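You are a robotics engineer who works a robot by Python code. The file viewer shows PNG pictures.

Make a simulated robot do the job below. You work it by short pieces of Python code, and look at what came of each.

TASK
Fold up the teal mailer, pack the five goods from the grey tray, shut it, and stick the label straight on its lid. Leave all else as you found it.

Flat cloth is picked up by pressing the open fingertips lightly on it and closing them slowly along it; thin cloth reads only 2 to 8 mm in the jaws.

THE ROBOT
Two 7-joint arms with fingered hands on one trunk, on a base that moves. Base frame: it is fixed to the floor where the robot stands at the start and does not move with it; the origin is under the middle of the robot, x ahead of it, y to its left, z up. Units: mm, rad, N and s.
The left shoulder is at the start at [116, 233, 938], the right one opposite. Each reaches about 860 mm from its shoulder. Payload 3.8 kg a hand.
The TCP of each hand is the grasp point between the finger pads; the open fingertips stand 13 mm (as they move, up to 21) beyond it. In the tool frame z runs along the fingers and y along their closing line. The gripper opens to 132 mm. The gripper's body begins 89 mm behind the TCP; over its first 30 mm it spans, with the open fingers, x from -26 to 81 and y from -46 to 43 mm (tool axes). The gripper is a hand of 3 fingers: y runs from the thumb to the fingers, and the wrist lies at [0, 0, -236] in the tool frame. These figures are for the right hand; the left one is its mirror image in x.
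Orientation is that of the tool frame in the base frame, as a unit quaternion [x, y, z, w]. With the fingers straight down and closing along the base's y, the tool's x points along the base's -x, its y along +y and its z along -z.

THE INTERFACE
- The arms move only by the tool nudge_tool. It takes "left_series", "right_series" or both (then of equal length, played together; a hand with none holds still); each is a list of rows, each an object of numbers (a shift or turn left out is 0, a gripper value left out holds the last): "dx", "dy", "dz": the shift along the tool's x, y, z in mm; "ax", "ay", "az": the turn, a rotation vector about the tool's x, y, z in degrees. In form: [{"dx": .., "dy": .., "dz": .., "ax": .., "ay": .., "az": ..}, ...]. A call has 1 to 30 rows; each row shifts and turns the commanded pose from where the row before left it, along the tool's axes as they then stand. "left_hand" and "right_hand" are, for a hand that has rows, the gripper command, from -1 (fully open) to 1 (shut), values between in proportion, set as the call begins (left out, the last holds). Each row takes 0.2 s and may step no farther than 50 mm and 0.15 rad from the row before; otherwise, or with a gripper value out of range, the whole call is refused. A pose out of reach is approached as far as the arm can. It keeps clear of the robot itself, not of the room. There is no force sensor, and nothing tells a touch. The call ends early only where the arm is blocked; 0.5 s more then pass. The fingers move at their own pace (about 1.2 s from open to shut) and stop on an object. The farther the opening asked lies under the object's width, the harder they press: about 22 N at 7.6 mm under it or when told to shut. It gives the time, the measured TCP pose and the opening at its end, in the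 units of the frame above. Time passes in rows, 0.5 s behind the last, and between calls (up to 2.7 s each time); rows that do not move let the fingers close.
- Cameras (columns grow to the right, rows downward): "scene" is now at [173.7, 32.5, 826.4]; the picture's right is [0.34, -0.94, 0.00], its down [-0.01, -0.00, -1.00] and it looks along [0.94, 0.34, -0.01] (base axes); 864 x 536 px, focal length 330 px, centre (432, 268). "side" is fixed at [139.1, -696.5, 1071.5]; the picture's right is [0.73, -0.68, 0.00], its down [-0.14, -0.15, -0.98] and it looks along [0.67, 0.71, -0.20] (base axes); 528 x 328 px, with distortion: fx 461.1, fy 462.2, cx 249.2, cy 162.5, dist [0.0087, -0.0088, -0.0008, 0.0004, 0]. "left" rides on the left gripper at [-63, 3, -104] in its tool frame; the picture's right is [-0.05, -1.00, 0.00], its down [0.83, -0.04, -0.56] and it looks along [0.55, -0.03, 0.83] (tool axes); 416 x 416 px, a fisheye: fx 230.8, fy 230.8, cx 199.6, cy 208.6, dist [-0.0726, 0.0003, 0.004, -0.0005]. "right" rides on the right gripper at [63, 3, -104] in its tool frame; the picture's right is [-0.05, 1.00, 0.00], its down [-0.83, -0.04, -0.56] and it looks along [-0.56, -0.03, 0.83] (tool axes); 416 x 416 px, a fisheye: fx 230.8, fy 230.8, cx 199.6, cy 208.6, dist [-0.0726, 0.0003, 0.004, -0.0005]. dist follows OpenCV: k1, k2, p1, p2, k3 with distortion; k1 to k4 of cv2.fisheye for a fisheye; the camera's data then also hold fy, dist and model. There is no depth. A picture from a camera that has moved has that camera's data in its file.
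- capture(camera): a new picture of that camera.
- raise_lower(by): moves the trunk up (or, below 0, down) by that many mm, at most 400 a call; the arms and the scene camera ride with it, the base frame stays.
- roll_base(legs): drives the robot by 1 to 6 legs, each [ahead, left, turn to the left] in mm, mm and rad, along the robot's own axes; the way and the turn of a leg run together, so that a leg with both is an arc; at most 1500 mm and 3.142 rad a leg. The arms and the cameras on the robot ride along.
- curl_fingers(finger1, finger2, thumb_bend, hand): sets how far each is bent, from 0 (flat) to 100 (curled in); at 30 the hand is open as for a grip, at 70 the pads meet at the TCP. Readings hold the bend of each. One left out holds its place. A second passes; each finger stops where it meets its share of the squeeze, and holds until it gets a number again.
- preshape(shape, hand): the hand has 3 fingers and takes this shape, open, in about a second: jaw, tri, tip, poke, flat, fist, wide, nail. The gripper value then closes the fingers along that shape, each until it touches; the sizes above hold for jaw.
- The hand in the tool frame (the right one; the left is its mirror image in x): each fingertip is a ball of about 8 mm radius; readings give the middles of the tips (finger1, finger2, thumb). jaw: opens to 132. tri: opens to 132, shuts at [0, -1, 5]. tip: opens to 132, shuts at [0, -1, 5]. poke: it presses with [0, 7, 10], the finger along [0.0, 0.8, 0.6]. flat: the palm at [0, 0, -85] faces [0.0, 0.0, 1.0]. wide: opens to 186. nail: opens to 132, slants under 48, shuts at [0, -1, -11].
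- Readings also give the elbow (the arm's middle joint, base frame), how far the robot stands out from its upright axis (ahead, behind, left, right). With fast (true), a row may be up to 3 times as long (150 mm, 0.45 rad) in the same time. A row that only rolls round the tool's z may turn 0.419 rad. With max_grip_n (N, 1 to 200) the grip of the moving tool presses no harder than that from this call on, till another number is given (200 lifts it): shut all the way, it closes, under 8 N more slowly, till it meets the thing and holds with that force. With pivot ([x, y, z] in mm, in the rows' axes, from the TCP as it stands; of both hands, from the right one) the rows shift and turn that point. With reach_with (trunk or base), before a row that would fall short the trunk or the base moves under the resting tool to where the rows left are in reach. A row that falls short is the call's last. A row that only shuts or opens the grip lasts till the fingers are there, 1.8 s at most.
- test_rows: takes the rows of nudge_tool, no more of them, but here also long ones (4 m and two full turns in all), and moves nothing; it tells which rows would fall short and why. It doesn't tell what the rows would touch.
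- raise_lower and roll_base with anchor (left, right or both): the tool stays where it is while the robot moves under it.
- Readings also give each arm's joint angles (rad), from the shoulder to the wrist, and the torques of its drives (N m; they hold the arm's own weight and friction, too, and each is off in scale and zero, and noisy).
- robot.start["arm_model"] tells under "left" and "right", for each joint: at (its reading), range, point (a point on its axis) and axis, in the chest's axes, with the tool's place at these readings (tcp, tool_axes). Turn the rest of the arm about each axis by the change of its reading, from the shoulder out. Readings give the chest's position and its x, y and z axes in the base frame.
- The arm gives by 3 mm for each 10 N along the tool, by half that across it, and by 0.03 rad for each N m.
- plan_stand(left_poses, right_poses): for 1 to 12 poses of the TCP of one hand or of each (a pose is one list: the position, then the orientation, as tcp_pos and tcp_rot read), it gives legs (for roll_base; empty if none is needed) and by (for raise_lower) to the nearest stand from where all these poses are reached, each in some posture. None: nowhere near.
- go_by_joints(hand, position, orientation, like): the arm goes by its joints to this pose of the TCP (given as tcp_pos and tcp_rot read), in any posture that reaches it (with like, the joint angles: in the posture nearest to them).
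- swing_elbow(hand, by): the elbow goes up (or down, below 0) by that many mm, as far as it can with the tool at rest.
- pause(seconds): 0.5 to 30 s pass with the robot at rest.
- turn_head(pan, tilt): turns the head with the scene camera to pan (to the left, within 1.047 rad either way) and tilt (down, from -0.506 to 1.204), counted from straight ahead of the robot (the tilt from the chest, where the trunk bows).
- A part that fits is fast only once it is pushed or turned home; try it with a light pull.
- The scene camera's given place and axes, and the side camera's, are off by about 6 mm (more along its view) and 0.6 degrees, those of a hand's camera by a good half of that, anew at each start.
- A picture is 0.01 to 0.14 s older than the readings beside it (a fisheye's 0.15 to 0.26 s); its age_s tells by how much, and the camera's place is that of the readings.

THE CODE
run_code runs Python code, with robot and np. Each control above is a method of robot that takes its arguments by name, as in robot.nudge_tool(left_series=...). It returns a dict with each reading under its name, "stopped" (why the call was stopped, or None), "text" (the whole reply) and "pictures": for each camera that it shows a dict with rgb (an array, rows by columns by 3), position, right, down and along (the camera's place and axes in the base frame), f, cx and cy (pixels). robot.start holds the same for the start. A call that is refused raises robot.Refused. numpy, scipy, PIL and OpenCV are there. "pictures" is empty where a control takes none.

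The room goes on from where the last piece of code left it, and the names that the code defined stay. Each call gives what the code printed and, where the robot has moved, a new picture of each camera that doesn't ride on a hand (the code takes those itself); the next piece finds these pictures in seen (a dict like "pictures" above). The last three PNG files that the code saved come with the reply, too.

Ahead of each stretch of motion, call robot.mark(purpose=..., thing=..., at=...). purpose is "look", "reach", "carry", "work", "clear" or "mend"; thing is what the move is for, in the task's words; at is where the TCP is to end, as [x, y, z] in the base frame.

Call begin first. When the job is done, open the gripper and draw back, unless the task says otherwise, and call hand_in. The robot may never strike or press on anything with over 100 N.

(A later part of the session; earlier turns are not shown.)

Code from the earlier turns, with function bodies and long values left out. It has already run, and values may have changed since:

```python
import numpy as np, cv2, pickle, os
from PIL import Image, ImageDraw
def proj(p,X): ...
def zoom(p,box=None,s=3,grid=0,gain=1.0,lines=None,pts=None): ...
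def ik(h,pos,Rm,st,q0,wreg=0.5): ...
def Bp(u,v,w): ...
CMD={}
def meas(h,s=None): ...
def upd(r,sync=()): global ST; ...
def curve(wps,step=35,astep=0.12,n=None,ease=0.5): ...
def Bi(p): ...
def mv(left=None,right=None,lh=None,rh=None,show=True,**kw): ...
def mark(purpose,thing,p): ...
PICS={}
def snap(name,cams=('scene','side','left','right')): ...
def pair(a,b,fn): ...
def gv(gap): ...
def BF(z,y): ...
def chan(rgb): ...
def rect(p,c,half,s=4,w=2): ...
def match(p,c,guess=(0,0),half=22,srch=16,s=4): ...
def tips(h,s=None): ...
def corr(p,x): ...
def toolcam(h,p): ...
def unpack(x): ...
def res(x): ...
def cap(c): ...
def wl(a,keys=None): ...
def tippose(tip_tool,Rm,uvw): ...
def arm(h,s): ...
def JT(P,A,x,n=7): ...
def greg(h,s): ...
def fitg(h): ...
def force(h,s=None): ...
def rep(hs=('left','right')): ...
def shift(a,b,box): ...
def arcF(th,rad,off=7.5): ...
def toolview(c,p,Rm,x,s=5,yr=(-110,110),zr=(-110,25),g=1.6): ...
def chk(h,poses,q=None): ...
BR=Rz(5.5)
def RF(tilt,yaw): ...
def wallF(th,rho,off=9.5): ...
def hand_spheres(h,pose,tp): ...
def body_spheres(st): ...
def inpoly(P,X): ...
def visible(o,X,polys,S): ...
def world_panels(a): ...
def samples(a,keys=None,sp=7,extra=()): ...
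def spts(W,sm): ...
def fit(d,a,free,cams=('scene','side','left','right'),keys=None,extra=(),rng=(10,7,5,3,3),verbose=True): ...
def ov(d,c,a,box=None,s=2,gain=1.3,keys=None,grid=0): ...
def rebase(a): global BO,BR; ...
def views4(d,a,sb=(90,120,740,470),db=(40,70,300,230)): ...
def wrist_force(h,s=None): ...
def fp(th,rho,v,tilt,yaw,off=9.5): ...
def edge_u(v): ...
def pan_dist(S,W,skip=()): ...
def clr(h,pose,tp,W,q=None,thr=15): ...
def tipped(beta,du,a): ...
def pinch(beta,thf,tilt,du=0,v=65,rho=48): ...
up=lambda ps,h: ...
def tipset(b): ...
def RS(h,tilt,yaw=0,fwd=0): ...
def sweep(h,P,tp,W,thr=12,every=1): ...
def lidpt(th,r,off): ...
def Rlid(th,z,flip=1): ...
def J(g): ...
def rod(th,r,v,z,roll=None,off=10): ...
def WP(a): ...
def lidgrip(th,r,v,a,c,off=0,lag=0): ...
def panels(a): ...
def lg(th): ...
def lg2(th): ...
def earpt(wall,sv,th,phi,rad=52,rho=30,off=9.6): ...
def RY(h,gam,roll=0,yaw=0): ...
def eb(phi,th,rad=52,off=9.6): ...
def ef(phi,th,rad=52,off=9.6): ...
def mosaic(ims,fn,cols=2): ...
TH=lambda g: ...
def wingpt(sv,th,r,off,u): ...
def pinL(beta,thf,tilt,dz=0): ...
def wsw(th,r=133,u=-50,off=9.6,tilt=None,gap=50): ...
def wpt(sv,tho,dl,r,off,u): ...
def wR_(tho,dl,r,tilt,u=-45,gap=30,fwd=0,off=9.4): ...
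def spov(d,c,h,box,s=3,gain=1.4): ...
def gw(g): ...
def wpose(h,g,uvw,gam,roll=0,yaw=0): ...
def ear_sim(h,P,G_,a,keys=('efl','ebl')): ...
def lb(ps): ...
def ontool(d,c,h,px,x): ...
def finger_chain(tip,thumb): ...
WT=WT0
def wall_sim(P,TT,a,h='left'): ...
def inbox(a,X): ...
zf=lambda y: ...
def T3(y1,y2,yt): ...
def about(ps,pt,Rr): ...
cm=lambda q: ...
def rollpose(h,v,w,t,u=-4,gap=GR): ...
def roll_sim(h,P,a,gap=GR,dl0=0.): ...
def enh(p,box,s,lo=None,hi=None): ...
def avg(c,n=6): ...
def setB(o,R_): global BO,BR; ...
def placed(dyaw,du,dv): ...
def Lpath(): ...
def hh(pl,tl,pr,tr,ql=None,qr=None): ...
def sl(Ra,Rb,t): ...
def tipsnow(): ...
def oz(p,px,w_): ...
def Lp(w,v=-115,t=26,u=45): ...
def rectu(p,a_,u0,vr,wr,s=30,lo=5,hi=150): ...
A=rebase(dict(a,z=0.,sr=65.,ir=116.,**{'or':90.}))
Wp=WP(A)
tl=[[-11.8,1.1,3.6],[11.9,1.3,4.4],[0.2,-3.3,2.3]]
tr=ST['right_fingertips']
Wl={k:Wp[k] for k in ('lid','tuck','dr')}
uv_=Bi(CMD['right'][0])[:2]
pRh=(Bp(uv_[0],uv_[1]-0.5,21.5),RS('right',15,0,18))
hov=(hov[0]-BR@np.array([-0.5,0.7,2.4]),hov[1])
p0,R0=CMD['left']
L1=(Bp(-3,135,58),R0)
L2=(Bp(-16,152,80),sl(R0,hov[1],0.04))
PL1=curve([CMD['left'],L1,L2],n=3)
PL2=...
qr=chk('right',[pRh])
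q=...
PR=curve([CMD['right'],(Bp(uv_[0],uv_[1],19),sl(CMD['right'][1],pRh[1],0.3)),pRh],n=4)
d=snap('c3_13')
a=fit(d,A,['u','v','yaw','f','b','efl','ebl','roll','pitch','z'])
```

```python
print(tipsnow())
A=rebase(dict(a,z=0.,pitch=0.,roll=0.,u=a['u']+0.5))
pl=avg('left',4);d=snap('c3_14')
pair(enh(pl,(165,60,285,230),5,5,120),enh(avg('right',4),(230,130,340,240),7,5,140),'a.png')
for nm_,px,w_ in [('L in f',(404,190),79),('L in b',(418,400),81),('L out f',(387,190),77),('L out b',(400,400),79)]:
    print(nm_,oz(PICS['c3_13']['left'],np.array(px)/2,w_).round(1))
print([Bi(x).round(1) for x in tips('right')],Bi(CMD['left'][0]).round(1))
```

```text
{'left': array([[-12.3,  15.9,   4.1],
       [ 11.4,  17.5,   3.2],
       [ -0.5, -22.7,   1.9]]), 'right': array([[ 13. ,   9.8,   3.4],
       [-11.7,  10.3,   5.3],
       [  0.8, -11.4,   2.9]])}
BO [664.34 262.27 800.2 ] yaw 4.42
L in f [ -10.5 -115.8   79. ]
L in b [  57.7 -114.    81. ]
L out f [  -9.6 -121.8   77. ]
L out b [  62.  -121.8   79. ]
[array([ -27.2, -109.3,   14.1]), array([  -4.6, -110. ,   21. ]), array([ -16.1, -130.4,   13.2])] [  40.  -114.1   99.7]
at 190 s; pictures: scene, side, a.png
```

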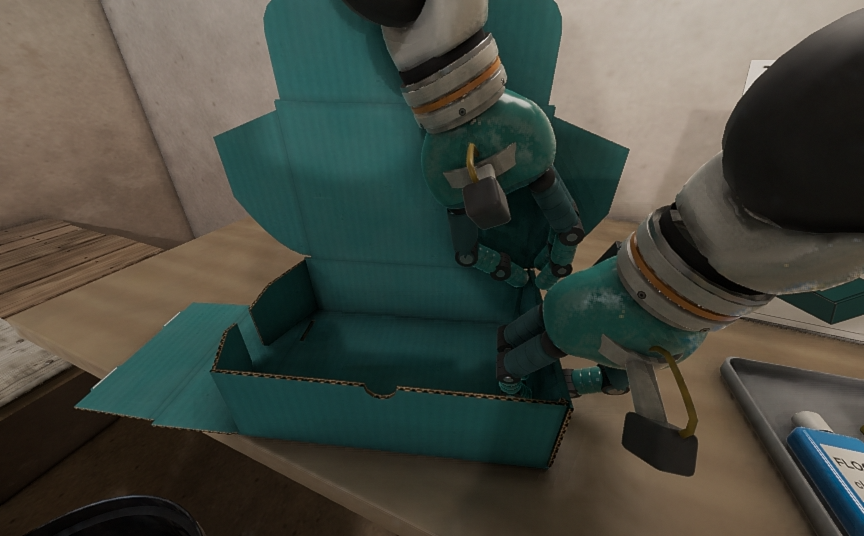

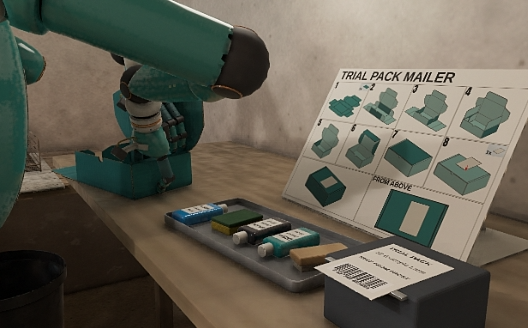

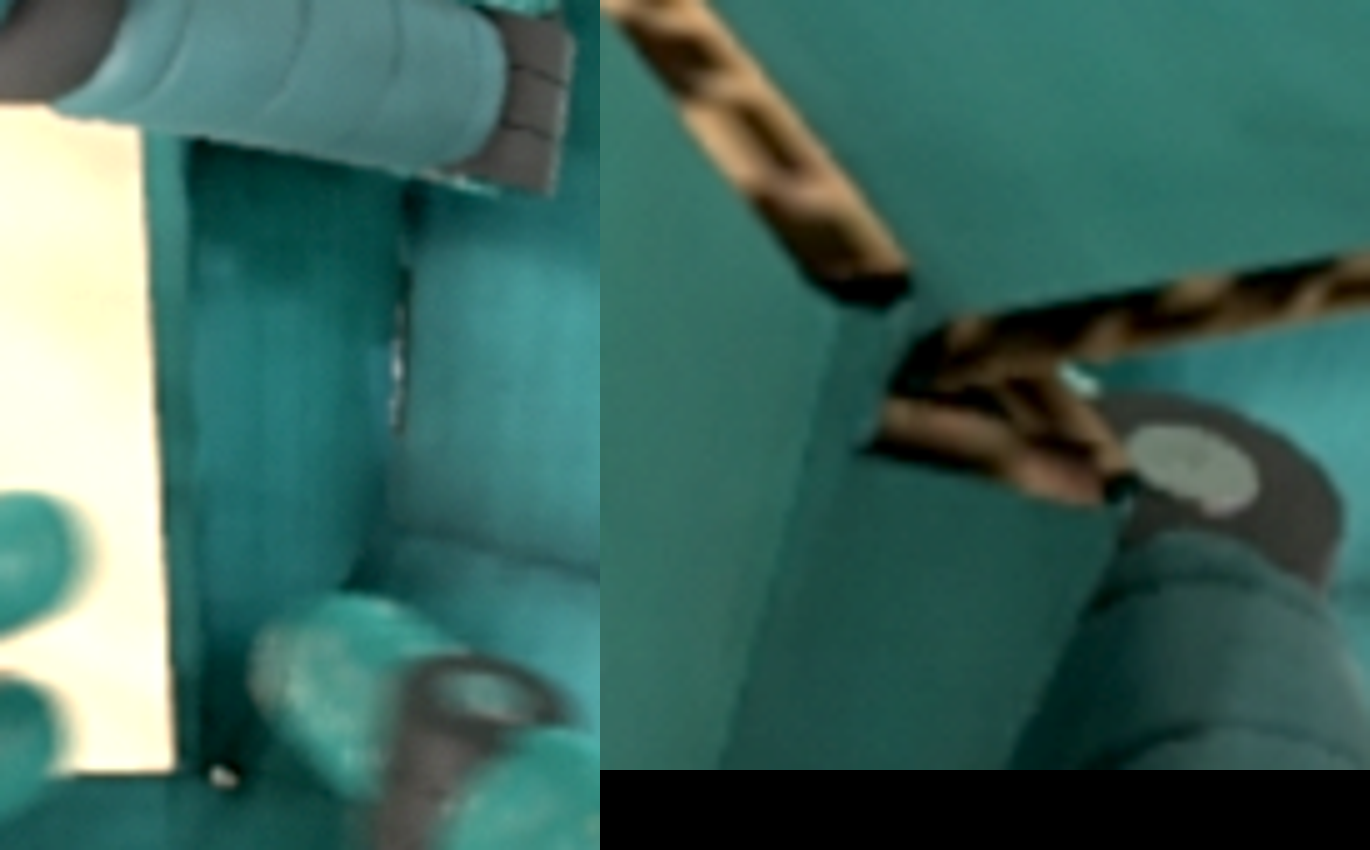

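```python
tn=tipsnow();print(tn)
bias=meas('left')[0]-CMD['left'][0];print(BR.T@bias)
def Lp(w,v=-115,t=27,u=40,f=11):
    p_,R_=tippose((0,0,3.5),RS('left',t,0,f),(u,v,w));return (p_-bias,R_)
if tn['left'][0,1]<12:
    P=[Lp(96,-114),Lp(92,-114.5),Lp(87,-114.5),Lp(82,-113.5),Lp(77,-112.3),Lp(73,-111.5)]
    mark('work','top of the right side wall (press the tabs home)',P[-1][0])
    r=mv(P,None)
    d=snap('c3_15')
    pair(enh(avg('left',6),(165,60,285,230),5,5,120),enh(avg('right',4),(230,130,340,240),7,5,140),'a.png')
```

```text
{'left': array([[-11.8,   7.8,   4.7],
       [ 11.8,   8. ,   4.2],
       [ -0.1, -12.9,   2.4]]), 'right': array([[ 13. ,   9.8,   3.4],
       [-11.7,  10.3,   5.3],
       [  0.8, -11.4,   2.9]])}
[-2.12  1.4   1.54]
t 191.2 stopped: None chest [239.1, 175.3, 1178.3]
left box [  42.5 -113.4   86.6] err [ 1.  -2.1 12.1] fkerr [ 0.4 -1.4 13.3] rot [-1.  -0.8  0.5] F [-4.5 -0.  26.5] gap 0.0 wide [71.0, 72.0, 74.0]
   tips [[31.4, -120.5, 83.2], [55.1, -117.6, 86.1], [42.5, -111.8, 85.9]] tool [[-11.7, 5.7, 4.2], [12.1, 2.4, 4.7], [-0.2, -1.7, -0.1]] q [2.199, 0.424, -2.347, 1.738, -0.599, 0.063, 2.356]
right box [ -17.6 -119.4   16.5] err [-1.5  0.8 -5. ] fkerr [-2.9  1.1 -4.5] rot [-0.2  0.4 -0.2] F [-1.  -2.9 -3.6] gap 11.9 jaw [70.0, 69.0, 67.0]
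   tips [[-28.4, -110.0, 12.0], [-4.8, -109.2, 18.8], [-17.2, -129.1, 10.8]] tool [[12.0, 8.4, 3.2], [-12.5, 9.9, 4.2], [1.0, -10.8, 3.0]] q [1.105, 0.874, -1.276, 2.133, 0.826, -1.216, -0.014]
at 191 s; pictures: scene, side, a.png
```

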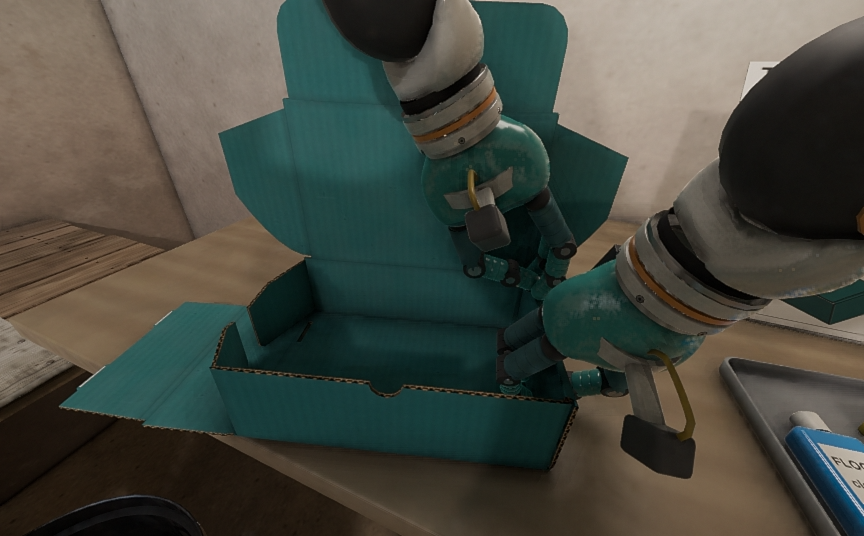

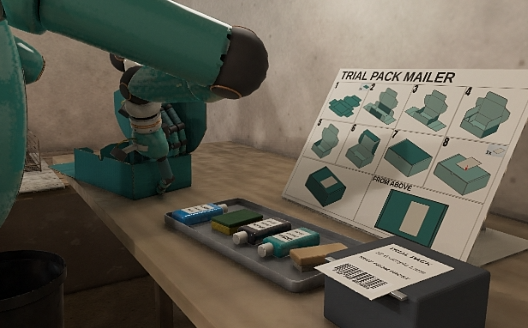

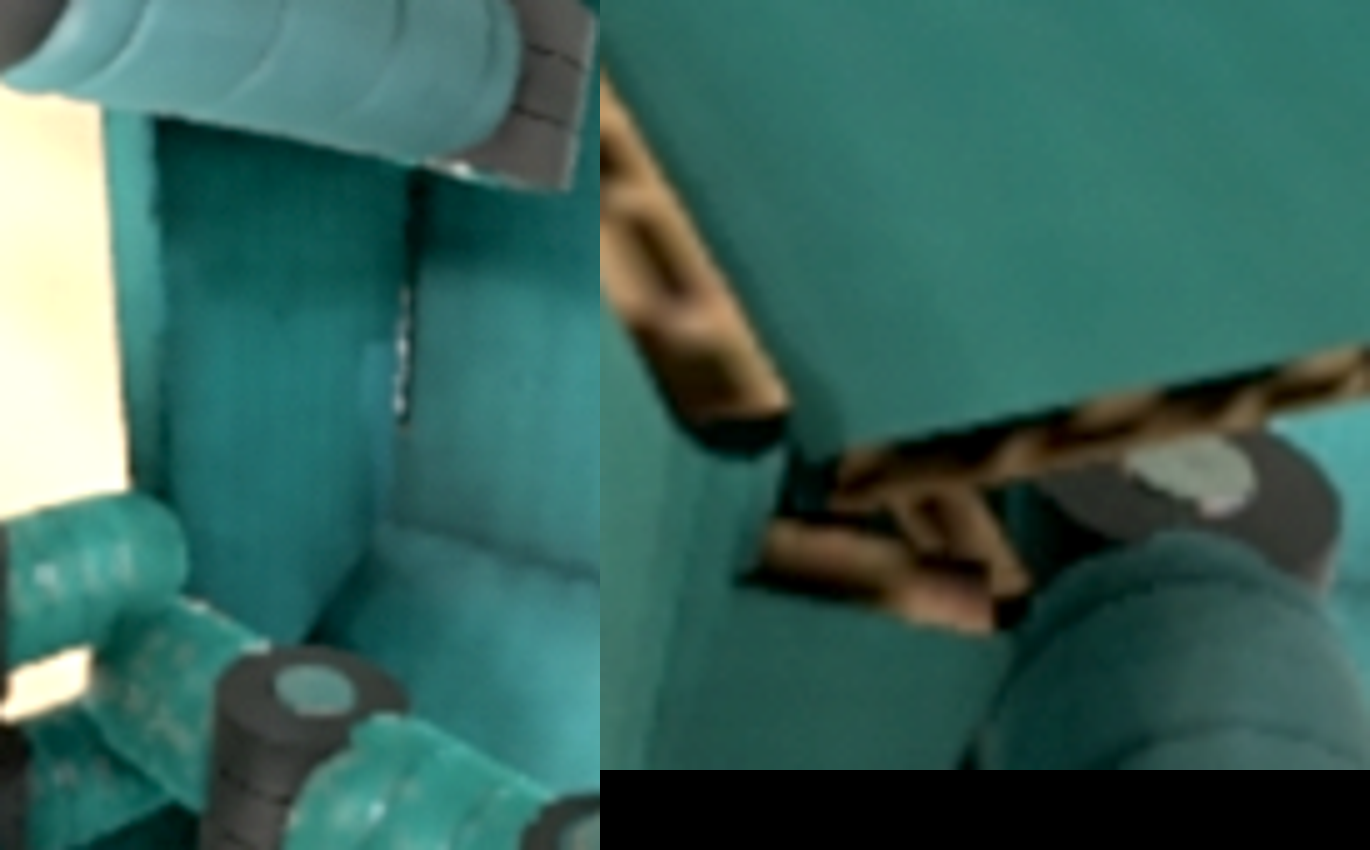

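```python
pRe=(CMD['right'][0]+BR@np.array([-1,0,-2.5]),CMD['right'][1])
r=mv(None,[pRe,pRe],rh=1,max_grip_n=5)
d=snap('c3_16')
pair(enh(avg('left',6),(165,60,285,230),5,5,120),enh(avg('right',4),(230,130,340,240),7,5,140),'a.png')
```

```text
t 192.1 stopped: None chest [239.2, 175.4, 1178.1]
left box [  42.7 -113.1   86.5] err [ 1.1 -1.8 12. ] fkerr [ 0.7 -0.3 12.7] rot [-1.  -0.7  0.6] F [-3.5  0.1 25.3] gap 0.0 wide [71.0, 72.0, 74.0]
   tips [[31.5, -120.3, 83.1], [55.2, -117.3, 86.0], [42.6, -111.6, 85.8]] tool [[-11.7, 5.7, 4.2], [12.1, 2.4, 4.7], [-0.2, -1.7, -0.1]] q [2.197, 0.428, -2.346, 1.738, -0.6, 0.065, 2.354]
right box [ -17.8 -118.9   16.5] err [-0.7  1.4 -2.5] fkerr [-1.3  1.9 -1.4] rot [-0.   0.2 -0.1] F [ 0.2 -1.7  0.4] gap 13.3 jaw [70.0, 69.0, 66.0]
   tips [[-29.1, -107.4, 12.1], [-4.9, -108.5, 19.3], [-16.9, -130.9, 9.9]] tool [[12.5, 10.5, 3.4], [-12.7, 10.1, 3.9], [0.8, -13.3, 3.3]] q [1.105, 0.874, -1.274, 2.135, 0.822, -1.216, -0.014]
at 192 s; pictures: scene, side, a.png
```

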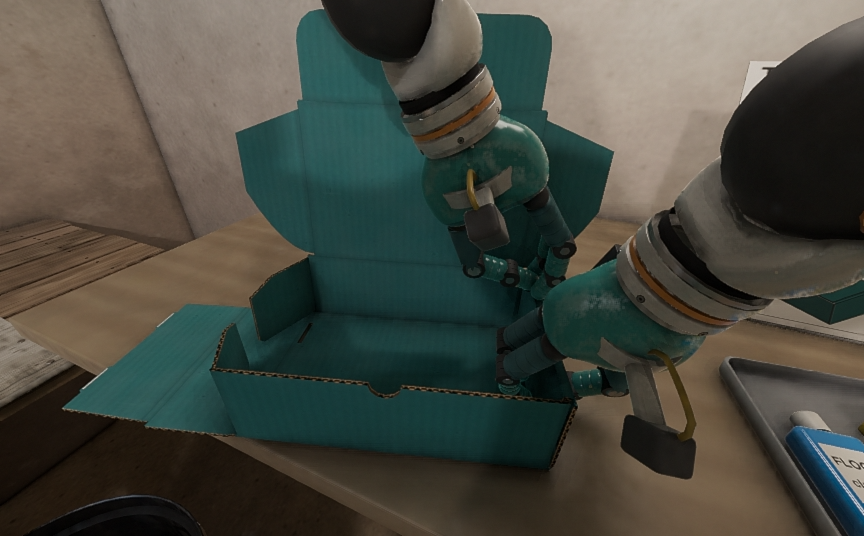

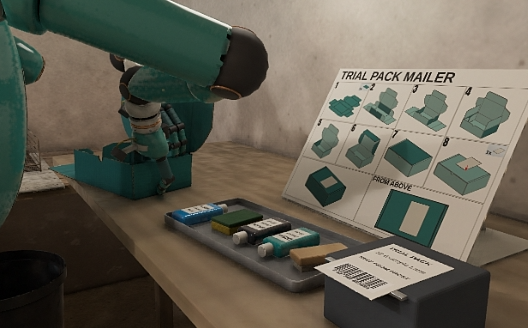

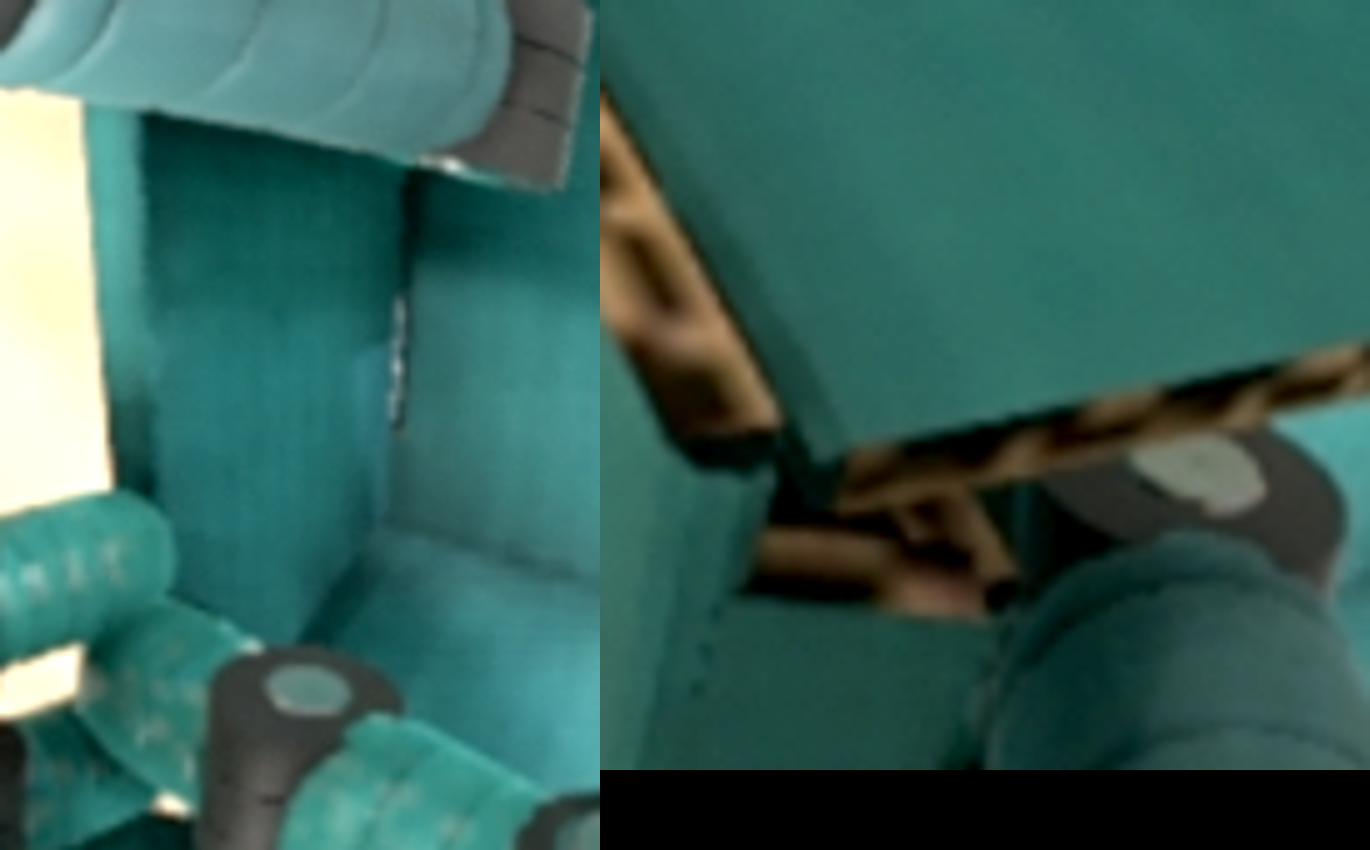

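```python
P=[Lp(70,-110.5),Lp(66.5,-109.5),Lp(64,-109)]
r=mv(P,None)
d=snap('c3_17')
pair(enh(avg('left',6),(165,60,285,230),5,5,120),enh(avg('right',4),(230,130,340,240),7,5,140),'a.png')
```

```text
t 193.3 stopped: None chest [236.6, 175.1, 1178.7]
left box [  43.  -113.3   85.7] err [ 1.5 -4.5 20.2] fkerr [-0.6 -3.8 21.6] rot [-1.8 -0.9  0.5] F [-5.8 -0.8 41.7] gap 0.0 wide [70.0, 72.0, 74.0]
   tips [[31.0, -121.4, 82.4], [55.0, -118.8, 85.9], [43.1, -113.1, 85.5]] tool [[-12.6, 6.6, 4.4], [11.7, 3.9, 4.7], [0.0, -0.3, 0.1]] q [2.183, 0.435, -2.34, 1.737, -0.602, 0.054, 2.344]
right box [ -17.5 -120.6   17.5] err [-0.4 -0.4 -1.5] fkerr [-3.4  1.7 -0.5] rot [-0.1 -0.1 -0.1] F [ 2.1 -2.8  3.6] gap 10.8 jaw [69.0, 69.0, 67.0]
   tips [[-28.2, -109.0, 14.3], [-4.7, -110.3, 20.3], [-16.6, -132.6, 11.0]] tool [[11.6, 10.9, 2.5], [-12.7, 10.1, 3.9], [0.8, -13.3, 3.3]] q [1.103, 0.874, -1.274, 2.135, 0.82, -1.215, -0.014]
at 193 s; pictures: scene, side, a.png
```

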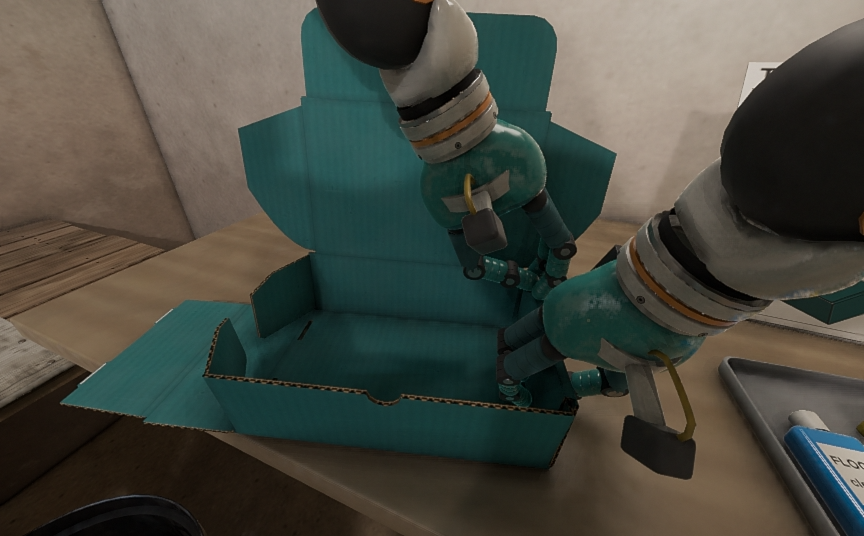

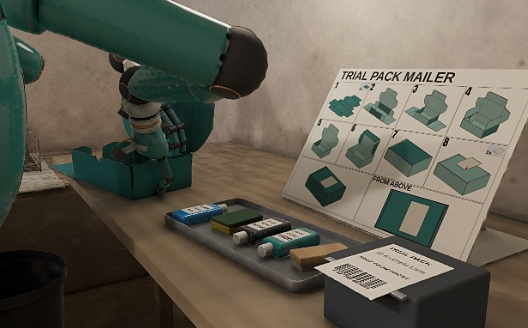

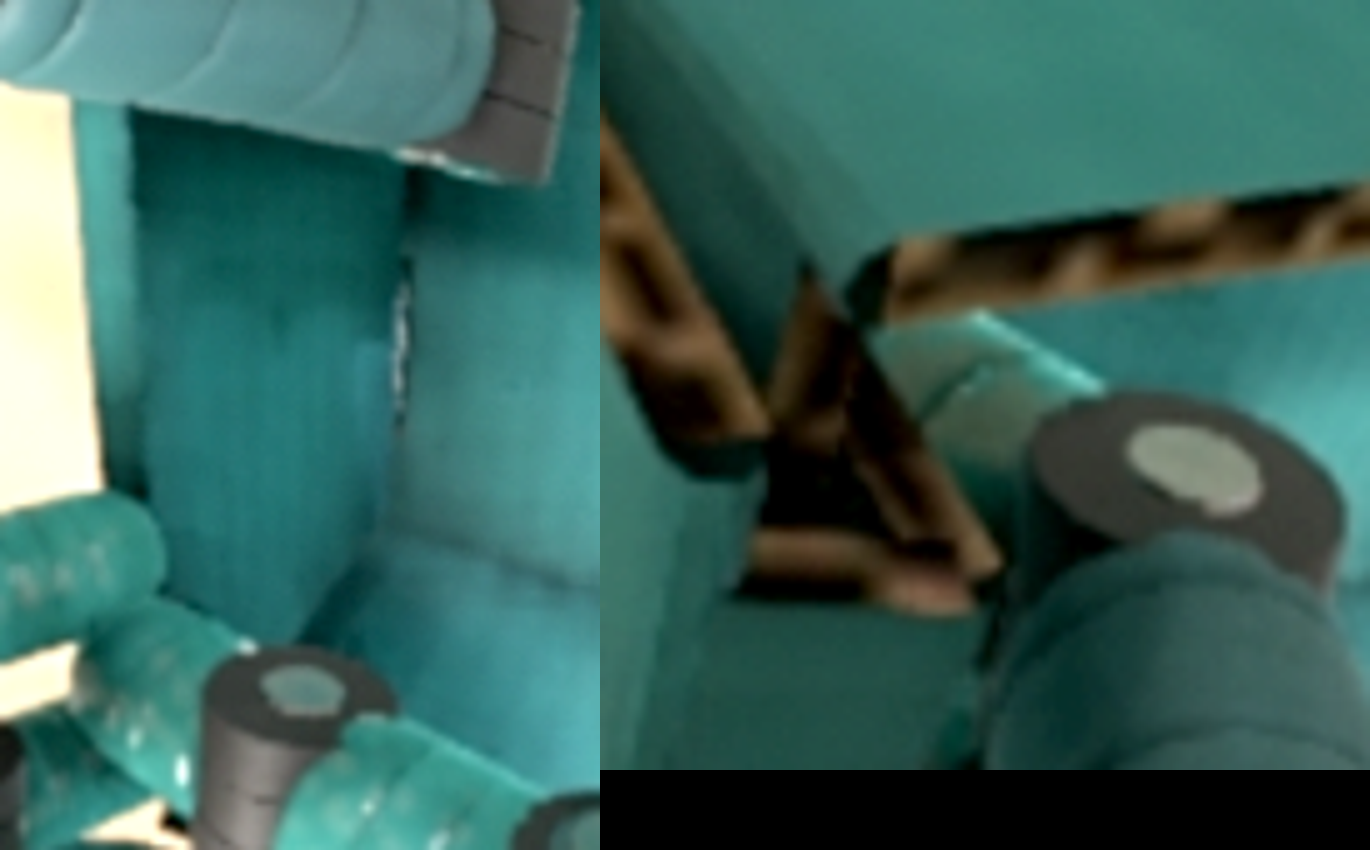

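```python
pl=avg('left',16);pr=avg('right',8)
a=fit(d,dict(A,f=86,b=85,roll=1.5,z=2,**{'or':88}),['u','v','yaw','f','b','efl','ebl','roll','pitch','z'],rng=(10,7,5,3,3));print(a)
def rectw(p,a_,w0,ur,vr,s=20,lo=5,hi=150):
    Wb=world_panels(a_)['base'];o=Wb[:4].mean(0)
    e=np.array([inbox(a_,o+np.eye(3)[i])-inbox(a_,o) for i in range(3)]);M=np.linalg.inv(e.T);o0=o-M@inbox(a_,o)
    V,U=np.meshgrid(np.arange(vr[0],vr[1],1/s),np.arange(ur[0],ur[1],1/s))
    X=o0+np.stack([U,V,np.full(V.shape,w0)],-1).reshape(-1,3)@M.T
    uv=np.array(proj(p,X)).reshape(V.shape+(2,)).astype(np.float32)
    raw=cv2.remap(p['rgb'].astype(np.float32),uv[...,0],uv[...,1],cv2.INTER_CUBIC)
    im=Image.fromarray((255*np.clip((raw-lo)/(hi-lo),0,1)**0.8).astype(np.uint8));dr=ImageDraw.Draw(im)
    for v in range(int(np.ceil(vr[0]/2)*2),int(vr[1]),2):
        x=(v-vr[0])*s;dr.line([(x,0),(x,8)],fill=(255,255,0));dr.text((x-10,10),str(v),fill=(255,255,0))
    for u in range(int(np.ceil(ur[0]/10)*10),int(ur[1]),10): dr.text((0,(u-ur[0])*s-5),str(u),fill=(255,255,0))
    return im,raw
im,raw=rectw(pl,a,2.5,(10,75),(-124,-104),s=14,hi=120)
pair(im,rectu(pr,a,-72.5,(-134,-106),(62,90),s=30),'a.png')
print('Lcam',inbox(a,np.array(pl['position'])).round(),'Rcam',inbox(a,np.array(pr['position'])).round())
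prof=raw[int(22*14):int(40*14)].mean(0)
for i in range(0,len(prof),7): print(-124+i/14,prof[i].round().astype(int),end=' | ')
```

```text
fit {'u': (-4.9, 0.2), 'v': (0.3, 0.2), 'yaw': (0.5, 0.0), 'f': (87.5, 0.3), 'b': (83.7, 0.2), 'efl': (66.5, 0.3), 'ebl': (70.3, 0.5), 'roll': (2.2, 0.1), 'pitch': (0.1, 0.1), 'z': (3.5, 0.2)} {'scene': 207, 'side': 118, 'left': 10, 'right': 49} med 0.57
{'f': 87.49232881865498, 'u': -4.922766062835008, 'yaw': 0.4659892615770798, 'v': 0.2542564938854863, 'efl': 66.49687870916753, 'efr': 90.0, 'b': 83.70885556428199, 'lid': -0.5, 'ebr': 90.0, 'or': 88, 'sr': 65.0, 'roll': 2.238505615751341, 'z': 3.4882768684660768, 'ir': 116.0, 'ebl': 70.30701060927741, 'ol': 0.0, 'pitch': 0.08143234530256549}
Lcam [-34. -57. 164.] Rcam [-102. -132.   95.]
-124.0 [14 46 46] | -123.5 [14 46 46] | -123.0 [15 46 46] | -122.5 [15 47 47] | -122.0 [16 47 48] | -121.5 [16 47 48] | -121.0 [16 46 47] | -120.5 [15 45 46] | -120.0 [15 44 45] | -119.5 [14 43 44] | -119.0 [14 42 43] | -118.5 [14 41 42] | -118.0 [13 40 41] | -117.5 [14 40 41] | -117.0 [18 42 43] | -116.5 [25 46 48] | -116.0 [34 53 55] | -115.5 [41 57 58] | -115.0 [39 53 54] | -114.5 [29 42 43] | -114.0 [19 34 34] | -113.5 [16 33 32] | -113.0 [17 36 35] | -112.5 [19 40 39] | -112.0 [19 42 40] | -111.5 [20 43 42] | -111.0 [20 44 43] | -110.5 [20 44 43] | -110.0 [20 45 44] | -109.5 [20 45 44] | -109.0 [20 46 44] | -108.5 [20 46 44] | -108.0 [21 46 45] | -107.5 [21 47 45] | -107.0 [21 47 46] | -106.5 [22 48 46] | -106.0 [22 49 47] | -105.5 [22 49 48] | -105.0 [22 50 48] | -104.5 [23 51 49] |
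at 193 s; pictures: a.png
```

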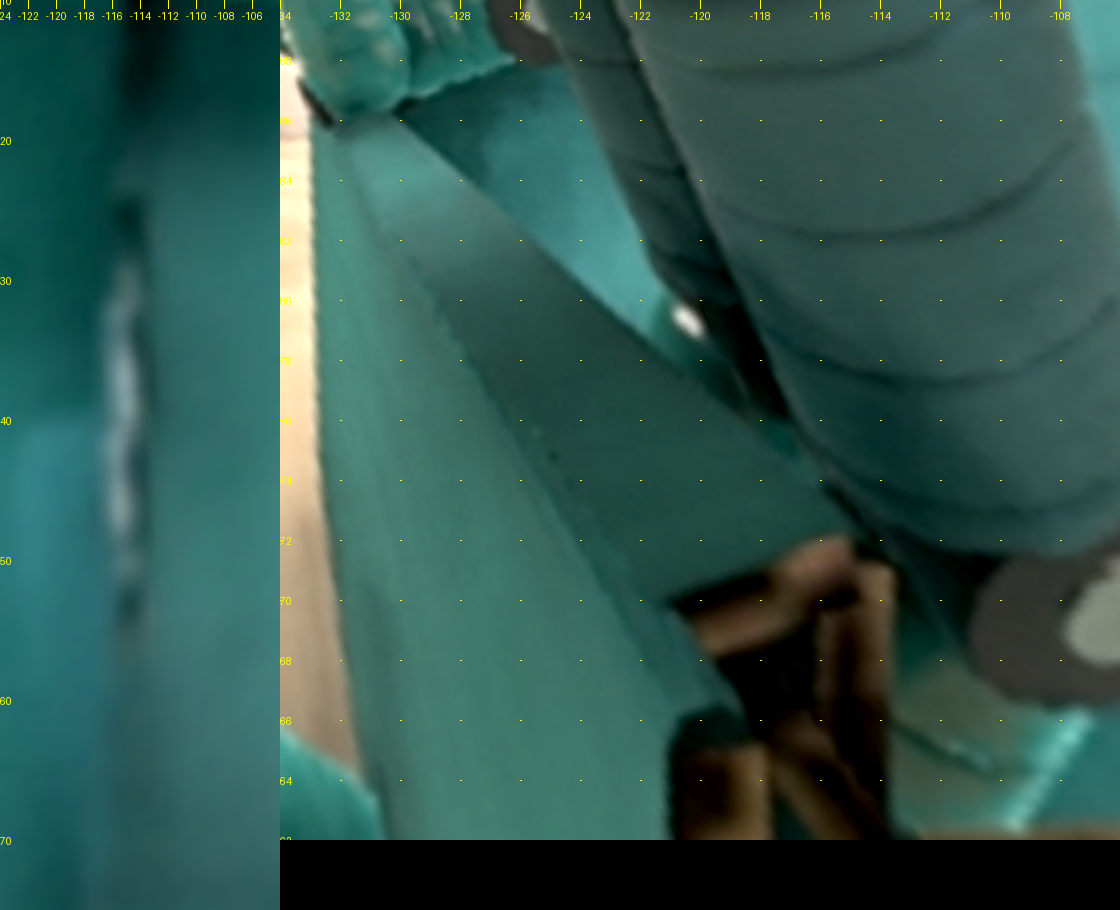

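```python
P=[Lp(72,-111),Lp(82,-113.5),Lp(88,-113.5),Lp(91,-113)]
r=mv(P,[pRe]*4,rh=1,max_grip_n=4)
def tablook(name,ag):
    global d,a,pl,pr
    d=snap(name);pl=avg('left',12);pr=avg('right',6)
    a=fit(d,ag,['u','v','yaw','f','b','efl','ebl','roll','pitch','z'],rng=(10,7,5,3,3))
    im,raw=rectw(pl,a,2.5,(10,75),(-124,-104),s=14,hi=120)
    pair(im,rectu(pr,a,-72.5,(-134,-106),(62,90),s=30),'a.png')
    prof=raw[int(22*14):int(40*14)].mean(0)
    for i in range(70,210,7): print(-124+i/14,prof[i,:2].round().astype(int),end=' | ')
tablook('c3_18',dict(a,roll=0.3,z=0.5,f=85,b=83.4))
```

```text
t 195.4 stopped: None chest [241.2, 174.3, 1178.6]
left box [  41.1 -112.9   93.4] err [-0.5 -0.1  0.9] fkerr [-0.7 -0.5  2. ] rot [-0.  -0.6  0.5] F [-0.8 -0.3  0.7] gap 0.0 wide [72.0, 72.0, 72.0]
   tips [[30.3, -117.2, 88.0], [54.1, -117.8, 92.6], [41.7, -110.4, 89.7]] tool [[-11.7, 2.4, 4.7], [12.5, 2.9, 5.3], [-0.1, -3.9, 2.2]] q [2.231, 0.421, -2.354, 1.752, -0.574, 0.075, 2.351]
right box [ -17.2 -120.5   18.2] err [-0.1 -0.3 -0.8] fkerr [ 0.6  0.2 -0.4] rot [-0.1  0.1 -0.1] F [-1.5 -1.6  2.1] gap 10.8 jaw [69.0, 68.0, 67.0]
   tips [[-27.4, -107.9, 13.1], [-5.1, -109.1, 19.7], [-16.3, -132.6, 11.7]] tool [[11.7, 11.4, 4.7], [-11.6, 10.9, 5.1], [0.8, -13.3, 3.3]] q [1.105, 0.876, -1.272, 2.138, 0.819, -1.218, -0.012]
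fit {'u': (-2.2, 0.3), 'v': (0.7, 0.2), 'yaw': (1.0, 0.0), 'f': (87.8, 0.2), 'b': (83.3, 0.2), 'efl': (65.6, 0.3), 'ebl': (69.7, 0.5), 'roll': (0.6, 0.1), 'pitch': (-0.8, 0.1), 'z': (-2.3, 0.2)} {'scene': 205, 'side': 132, 'left': 15, 'right': 53} med 0.49
-119.0 [17 50] | -118.5 [17 49] | -118.0 [17 48] | -117.5 [16 46] | -117.0 [17 45] | -116.5 [19 45] | -116.0 [24 47] | -115.5 [31 52] | -115.0 [38 55] | -114.5 [37 53] | -114.0 [31 45] | -113.5 [23 38] | -113.0 [19 35] | -112.5 [19 38] | -112.0 [21 41] | -111.5 [21 44] | -111.0 [21 46] | -110.5 [21 47] | -110.0 [22 47] | -109.5 [22 48] |
at 195 s; pictures: scene, side, a.png
```

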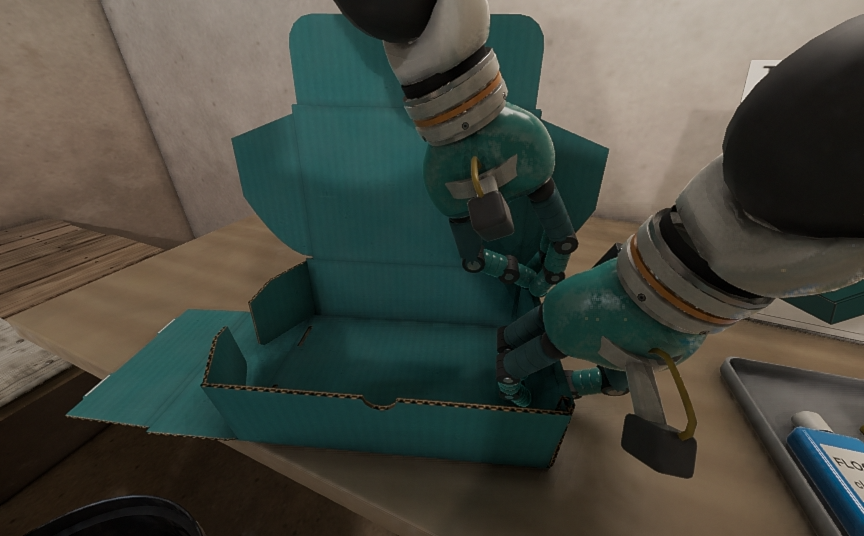

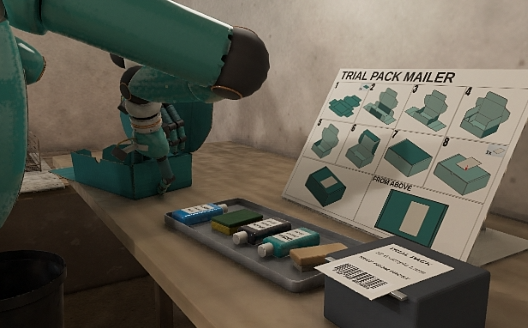

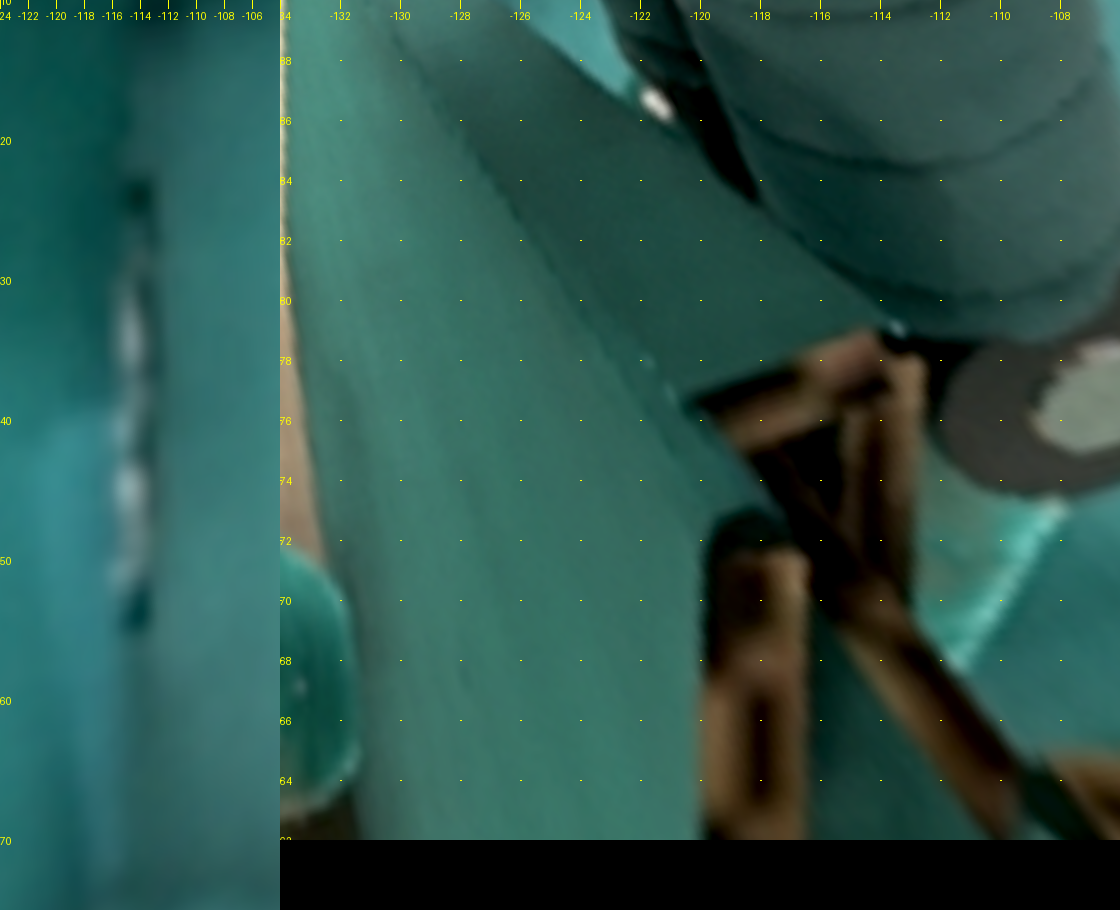

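```python
a=fit(d,dict(A,u=-2.2,v=0.7,yaw=1,f=86,b=83.3,roll=0,pitch=0,z=0),['u','v','yaw','f','b','efl','ebl'],rng=(8,5,3,3))
A=rebase(dict(a,z=0.,sr=68.,ir=112.,**{'or':89.}));Wp=WP(A);Wl={k:Wp[k] for k in ('lid','tuck','dr')}
tl=ST['left_fingertips'];tr=ST['right_fingertips'];qr=np.array(ST['right_joint angles'])
for uL,tL,fL in [(44,15,3),(44,12,2),(46,10,3),(44,18,2),(48,6,4)]:
    pL=tippose((0,0,3.5),RS('left',tL,0,fL),(uL,-115,84));ql=chk('left',curve([CMD['left'],pL]))
    print(uL,tL,fL,hh(pL,tl,CMD['right'],tr,ql,qr),{k:round(float(v[0]),1) for k,v in pan_dist(hand_spheres('left',pL,tl),Wl).items()})
zoom(pl,(150,40,290,230),6,gain=1.6).save('a.png')
print([Bi(x).round(1) for x in tips('left')],[Bi(x).round(1) for x in tips('right')])
```

```text
fit {'u': (-4.0, 0.2), 'v': (0.0, 0.1), 'yaw': (0.8, 0.0), 'f': (86.8, 0.1), 'b': (83.4, 0.1), 'efl': (66.5, 0.3), 'ebl': (69.9, 0.5)} {'scene': 200, 'side': 127, 'left': 5, 'right': 53} med 0.5
BO [660.32 262.   800.2 ] yaw 5.18
left q [ 2.23  0.31 -2.32  1.53 -0.5   0.46  2.4 ] maxerr 0.0 margin 0.23 j 3 elbow [ 556.  367. 1329.] wrist [ 697.  212. 1116.]
44 15 3 (25.2, 4, 57) {'lid': 14.7, 'tuck': 22.5, 'dr': 19.4}
left q [ 2.24  0.28 -2.33  1.49 -0.49  0.53  2.41] maxerr 0.0 margin 0.23 j 3 elbow [ 554.  355. 1328.] wrist [ 702.  200. 1119.]
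44 12 2 (25.3, 55, 50) {'lid': 12.8, 'tuck': 20.2, 'dr': 19.0}
left q [ 2.26  0.24 -2.35  1.48 -0.49  0.54  2.43] maxerr 0.0 margin 0.22 j 3 elbow [ 551.  343. 1330.] wrist [ 700.  192. 1120.]
46 10 3 (22.6, 55, 51) {'lid': 13.1, 'tuck': 19.7, 'dr': 17.1}
left q [ 2.19  0.36 -2.29  1.54 -0.5   0.45  2.36] maxerr 0.0 margin 0.25 j 3 elbow [ 560.  385. 1322.] wrist [ 700.  225. 1112.]
44 18 2 (26.5, 4, 57) {'lid': 12.3, 'tuck': 21.9, 'dr': 19.4}
left q [ 2.29  0.18 -2.38  1.44 -0.48  0.58  2.47] maxerr 0.0 margin 0.19 j 3 elbow [ 545.  322. 1331.] wrist [ 700.  175. 1122.]
48 6 4 (16.9, 55, 51) {'lid': 13.6, 'tuck': 19.2, 'dr': 14.4}
[array([  32.8, -117.7,   88. ]), array([  56.5, -118.5,   92.6]), array([  44.3, -111. ,   89.7])] [array([ -24.8, -107.6,   13.1]), array([  -2.5, -109.1,   19.7]), array([ -14. , -132.4,   11.7])]
at 195 s; pictures: a.png
```

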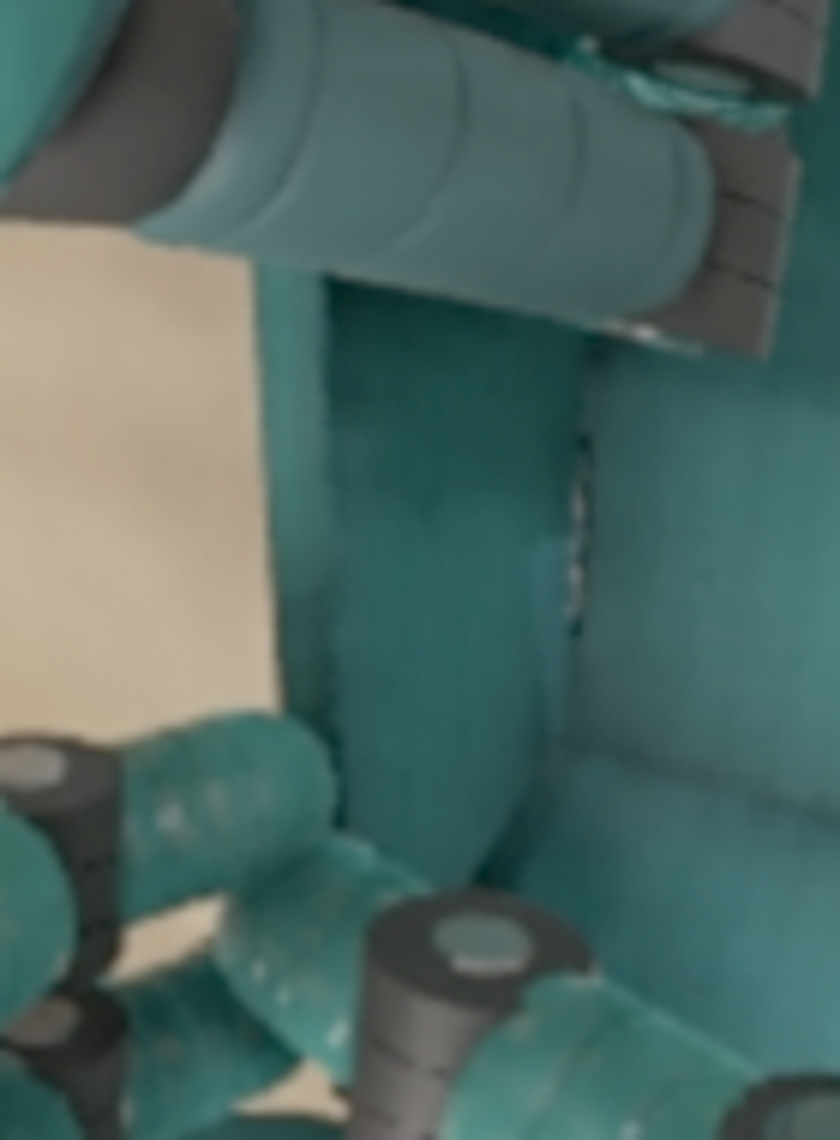

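```python
bias=np.array([-0.6,0,1.5])@BR.T
def Lp(w,v=-115.3,t=8,u=44,f=2):
    p_,R_=tippose((0,2.7,5),RS('left',t,0,f),(u,v,w));return (p_-bias,R_)
P=curve([CMD['left'],Lp(93,-116,18,44,7),Lp(91)],n=4)+[Lp(87),Lp(83,-114.5),Lp(78,-113),Lp(73,-111.5),Lp(70,-110.5)]
mark('work','top of the right side wall (press the tabs home)',P[-1][0])
r=mv(P,None)
tablook('c3_19',dict(A))
```

```text
t 197.5 stopped: None chest [241.0, 174.5, 1178.4]
left box [  43.  -105.4   76.2] err [-1.4  1.7  3.1] fkerr [-1.   1.4  3.5] rot [-0.2 -0.5  0.5] F [0.4 2.7 6.7] gap 0.0 wide [73.0, 72.0, 71.0]
   tips [[31.2, -107.4, 71.9], [55.4, -107.4, 74.0], [42.7, -101.2, 73.4]] tool [[-12.0, 1.3, 4.0], [12.2, 1.7, 3.0], [-0.4, -4.6, 2.2]] q [2.248, 0.229, -2.36, 1.47, -0.508, 0.552, 2.463]
right box [ -15.2 -120.7   18.3] err [-0.6 -0.7 -0.7] fkerr [-0.6  0.4 -0.5] rot [-0.   0.3 -0. ] F [-0.4 -3.1  5.1] gap 11.7 jaw [69.0, 69.0, 66.0]
   tips [[-26.8, -109.1, 14.5], [-3.1, -110.1, 20.9], [-13.4, -133.2, 11.0]] tool [[12.7, 10.7, 2.8], [-11.8, 10.5, 3.9], [0.0, -13.9, 4.2]] q [1.105, 0.878, -1.271, 2.14, 0.822, -1.216, -0.012]
fit {'u': (-0.8, 0.5), 'v': (-2.2, 0.2), 'yaw': (-1.1, 0.1), 'f': (90.4, 0.4), 'b': (83.6, 0.4), 'efl': (64.5, 0.5), 'ebl': (66.1, 0.8), 'roll': (3.2, 0.1), 'pitch': (0.8, 0.3), 'z': (0.4, 0.4)} {'scene': 75, 'side': 96, 'left': 7, 'right': 29} med 0.64
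-119.0 [13 39] | -118.5 [13 38] | -118.0 [13 37] | -117.5 [14 37] | -117.0 [17 38] | -116.5 [22 41] | -116.0 [26 43] | -115.5 [27 41] | -115.0 [23 37] | -114.5 [17 31] | -114.0 [14 29] | -113.5 [15 32] | -113.0 [16 35] | -112.5 [17 39] | -112.0 [18 41] | -111.5 [19 43] | -111.0 [20 45] | -110.5 [20 46] | -110.0 [20 47] | -109.5 [20 47] |
at 198 s; pictures: scene, side, a.png
```

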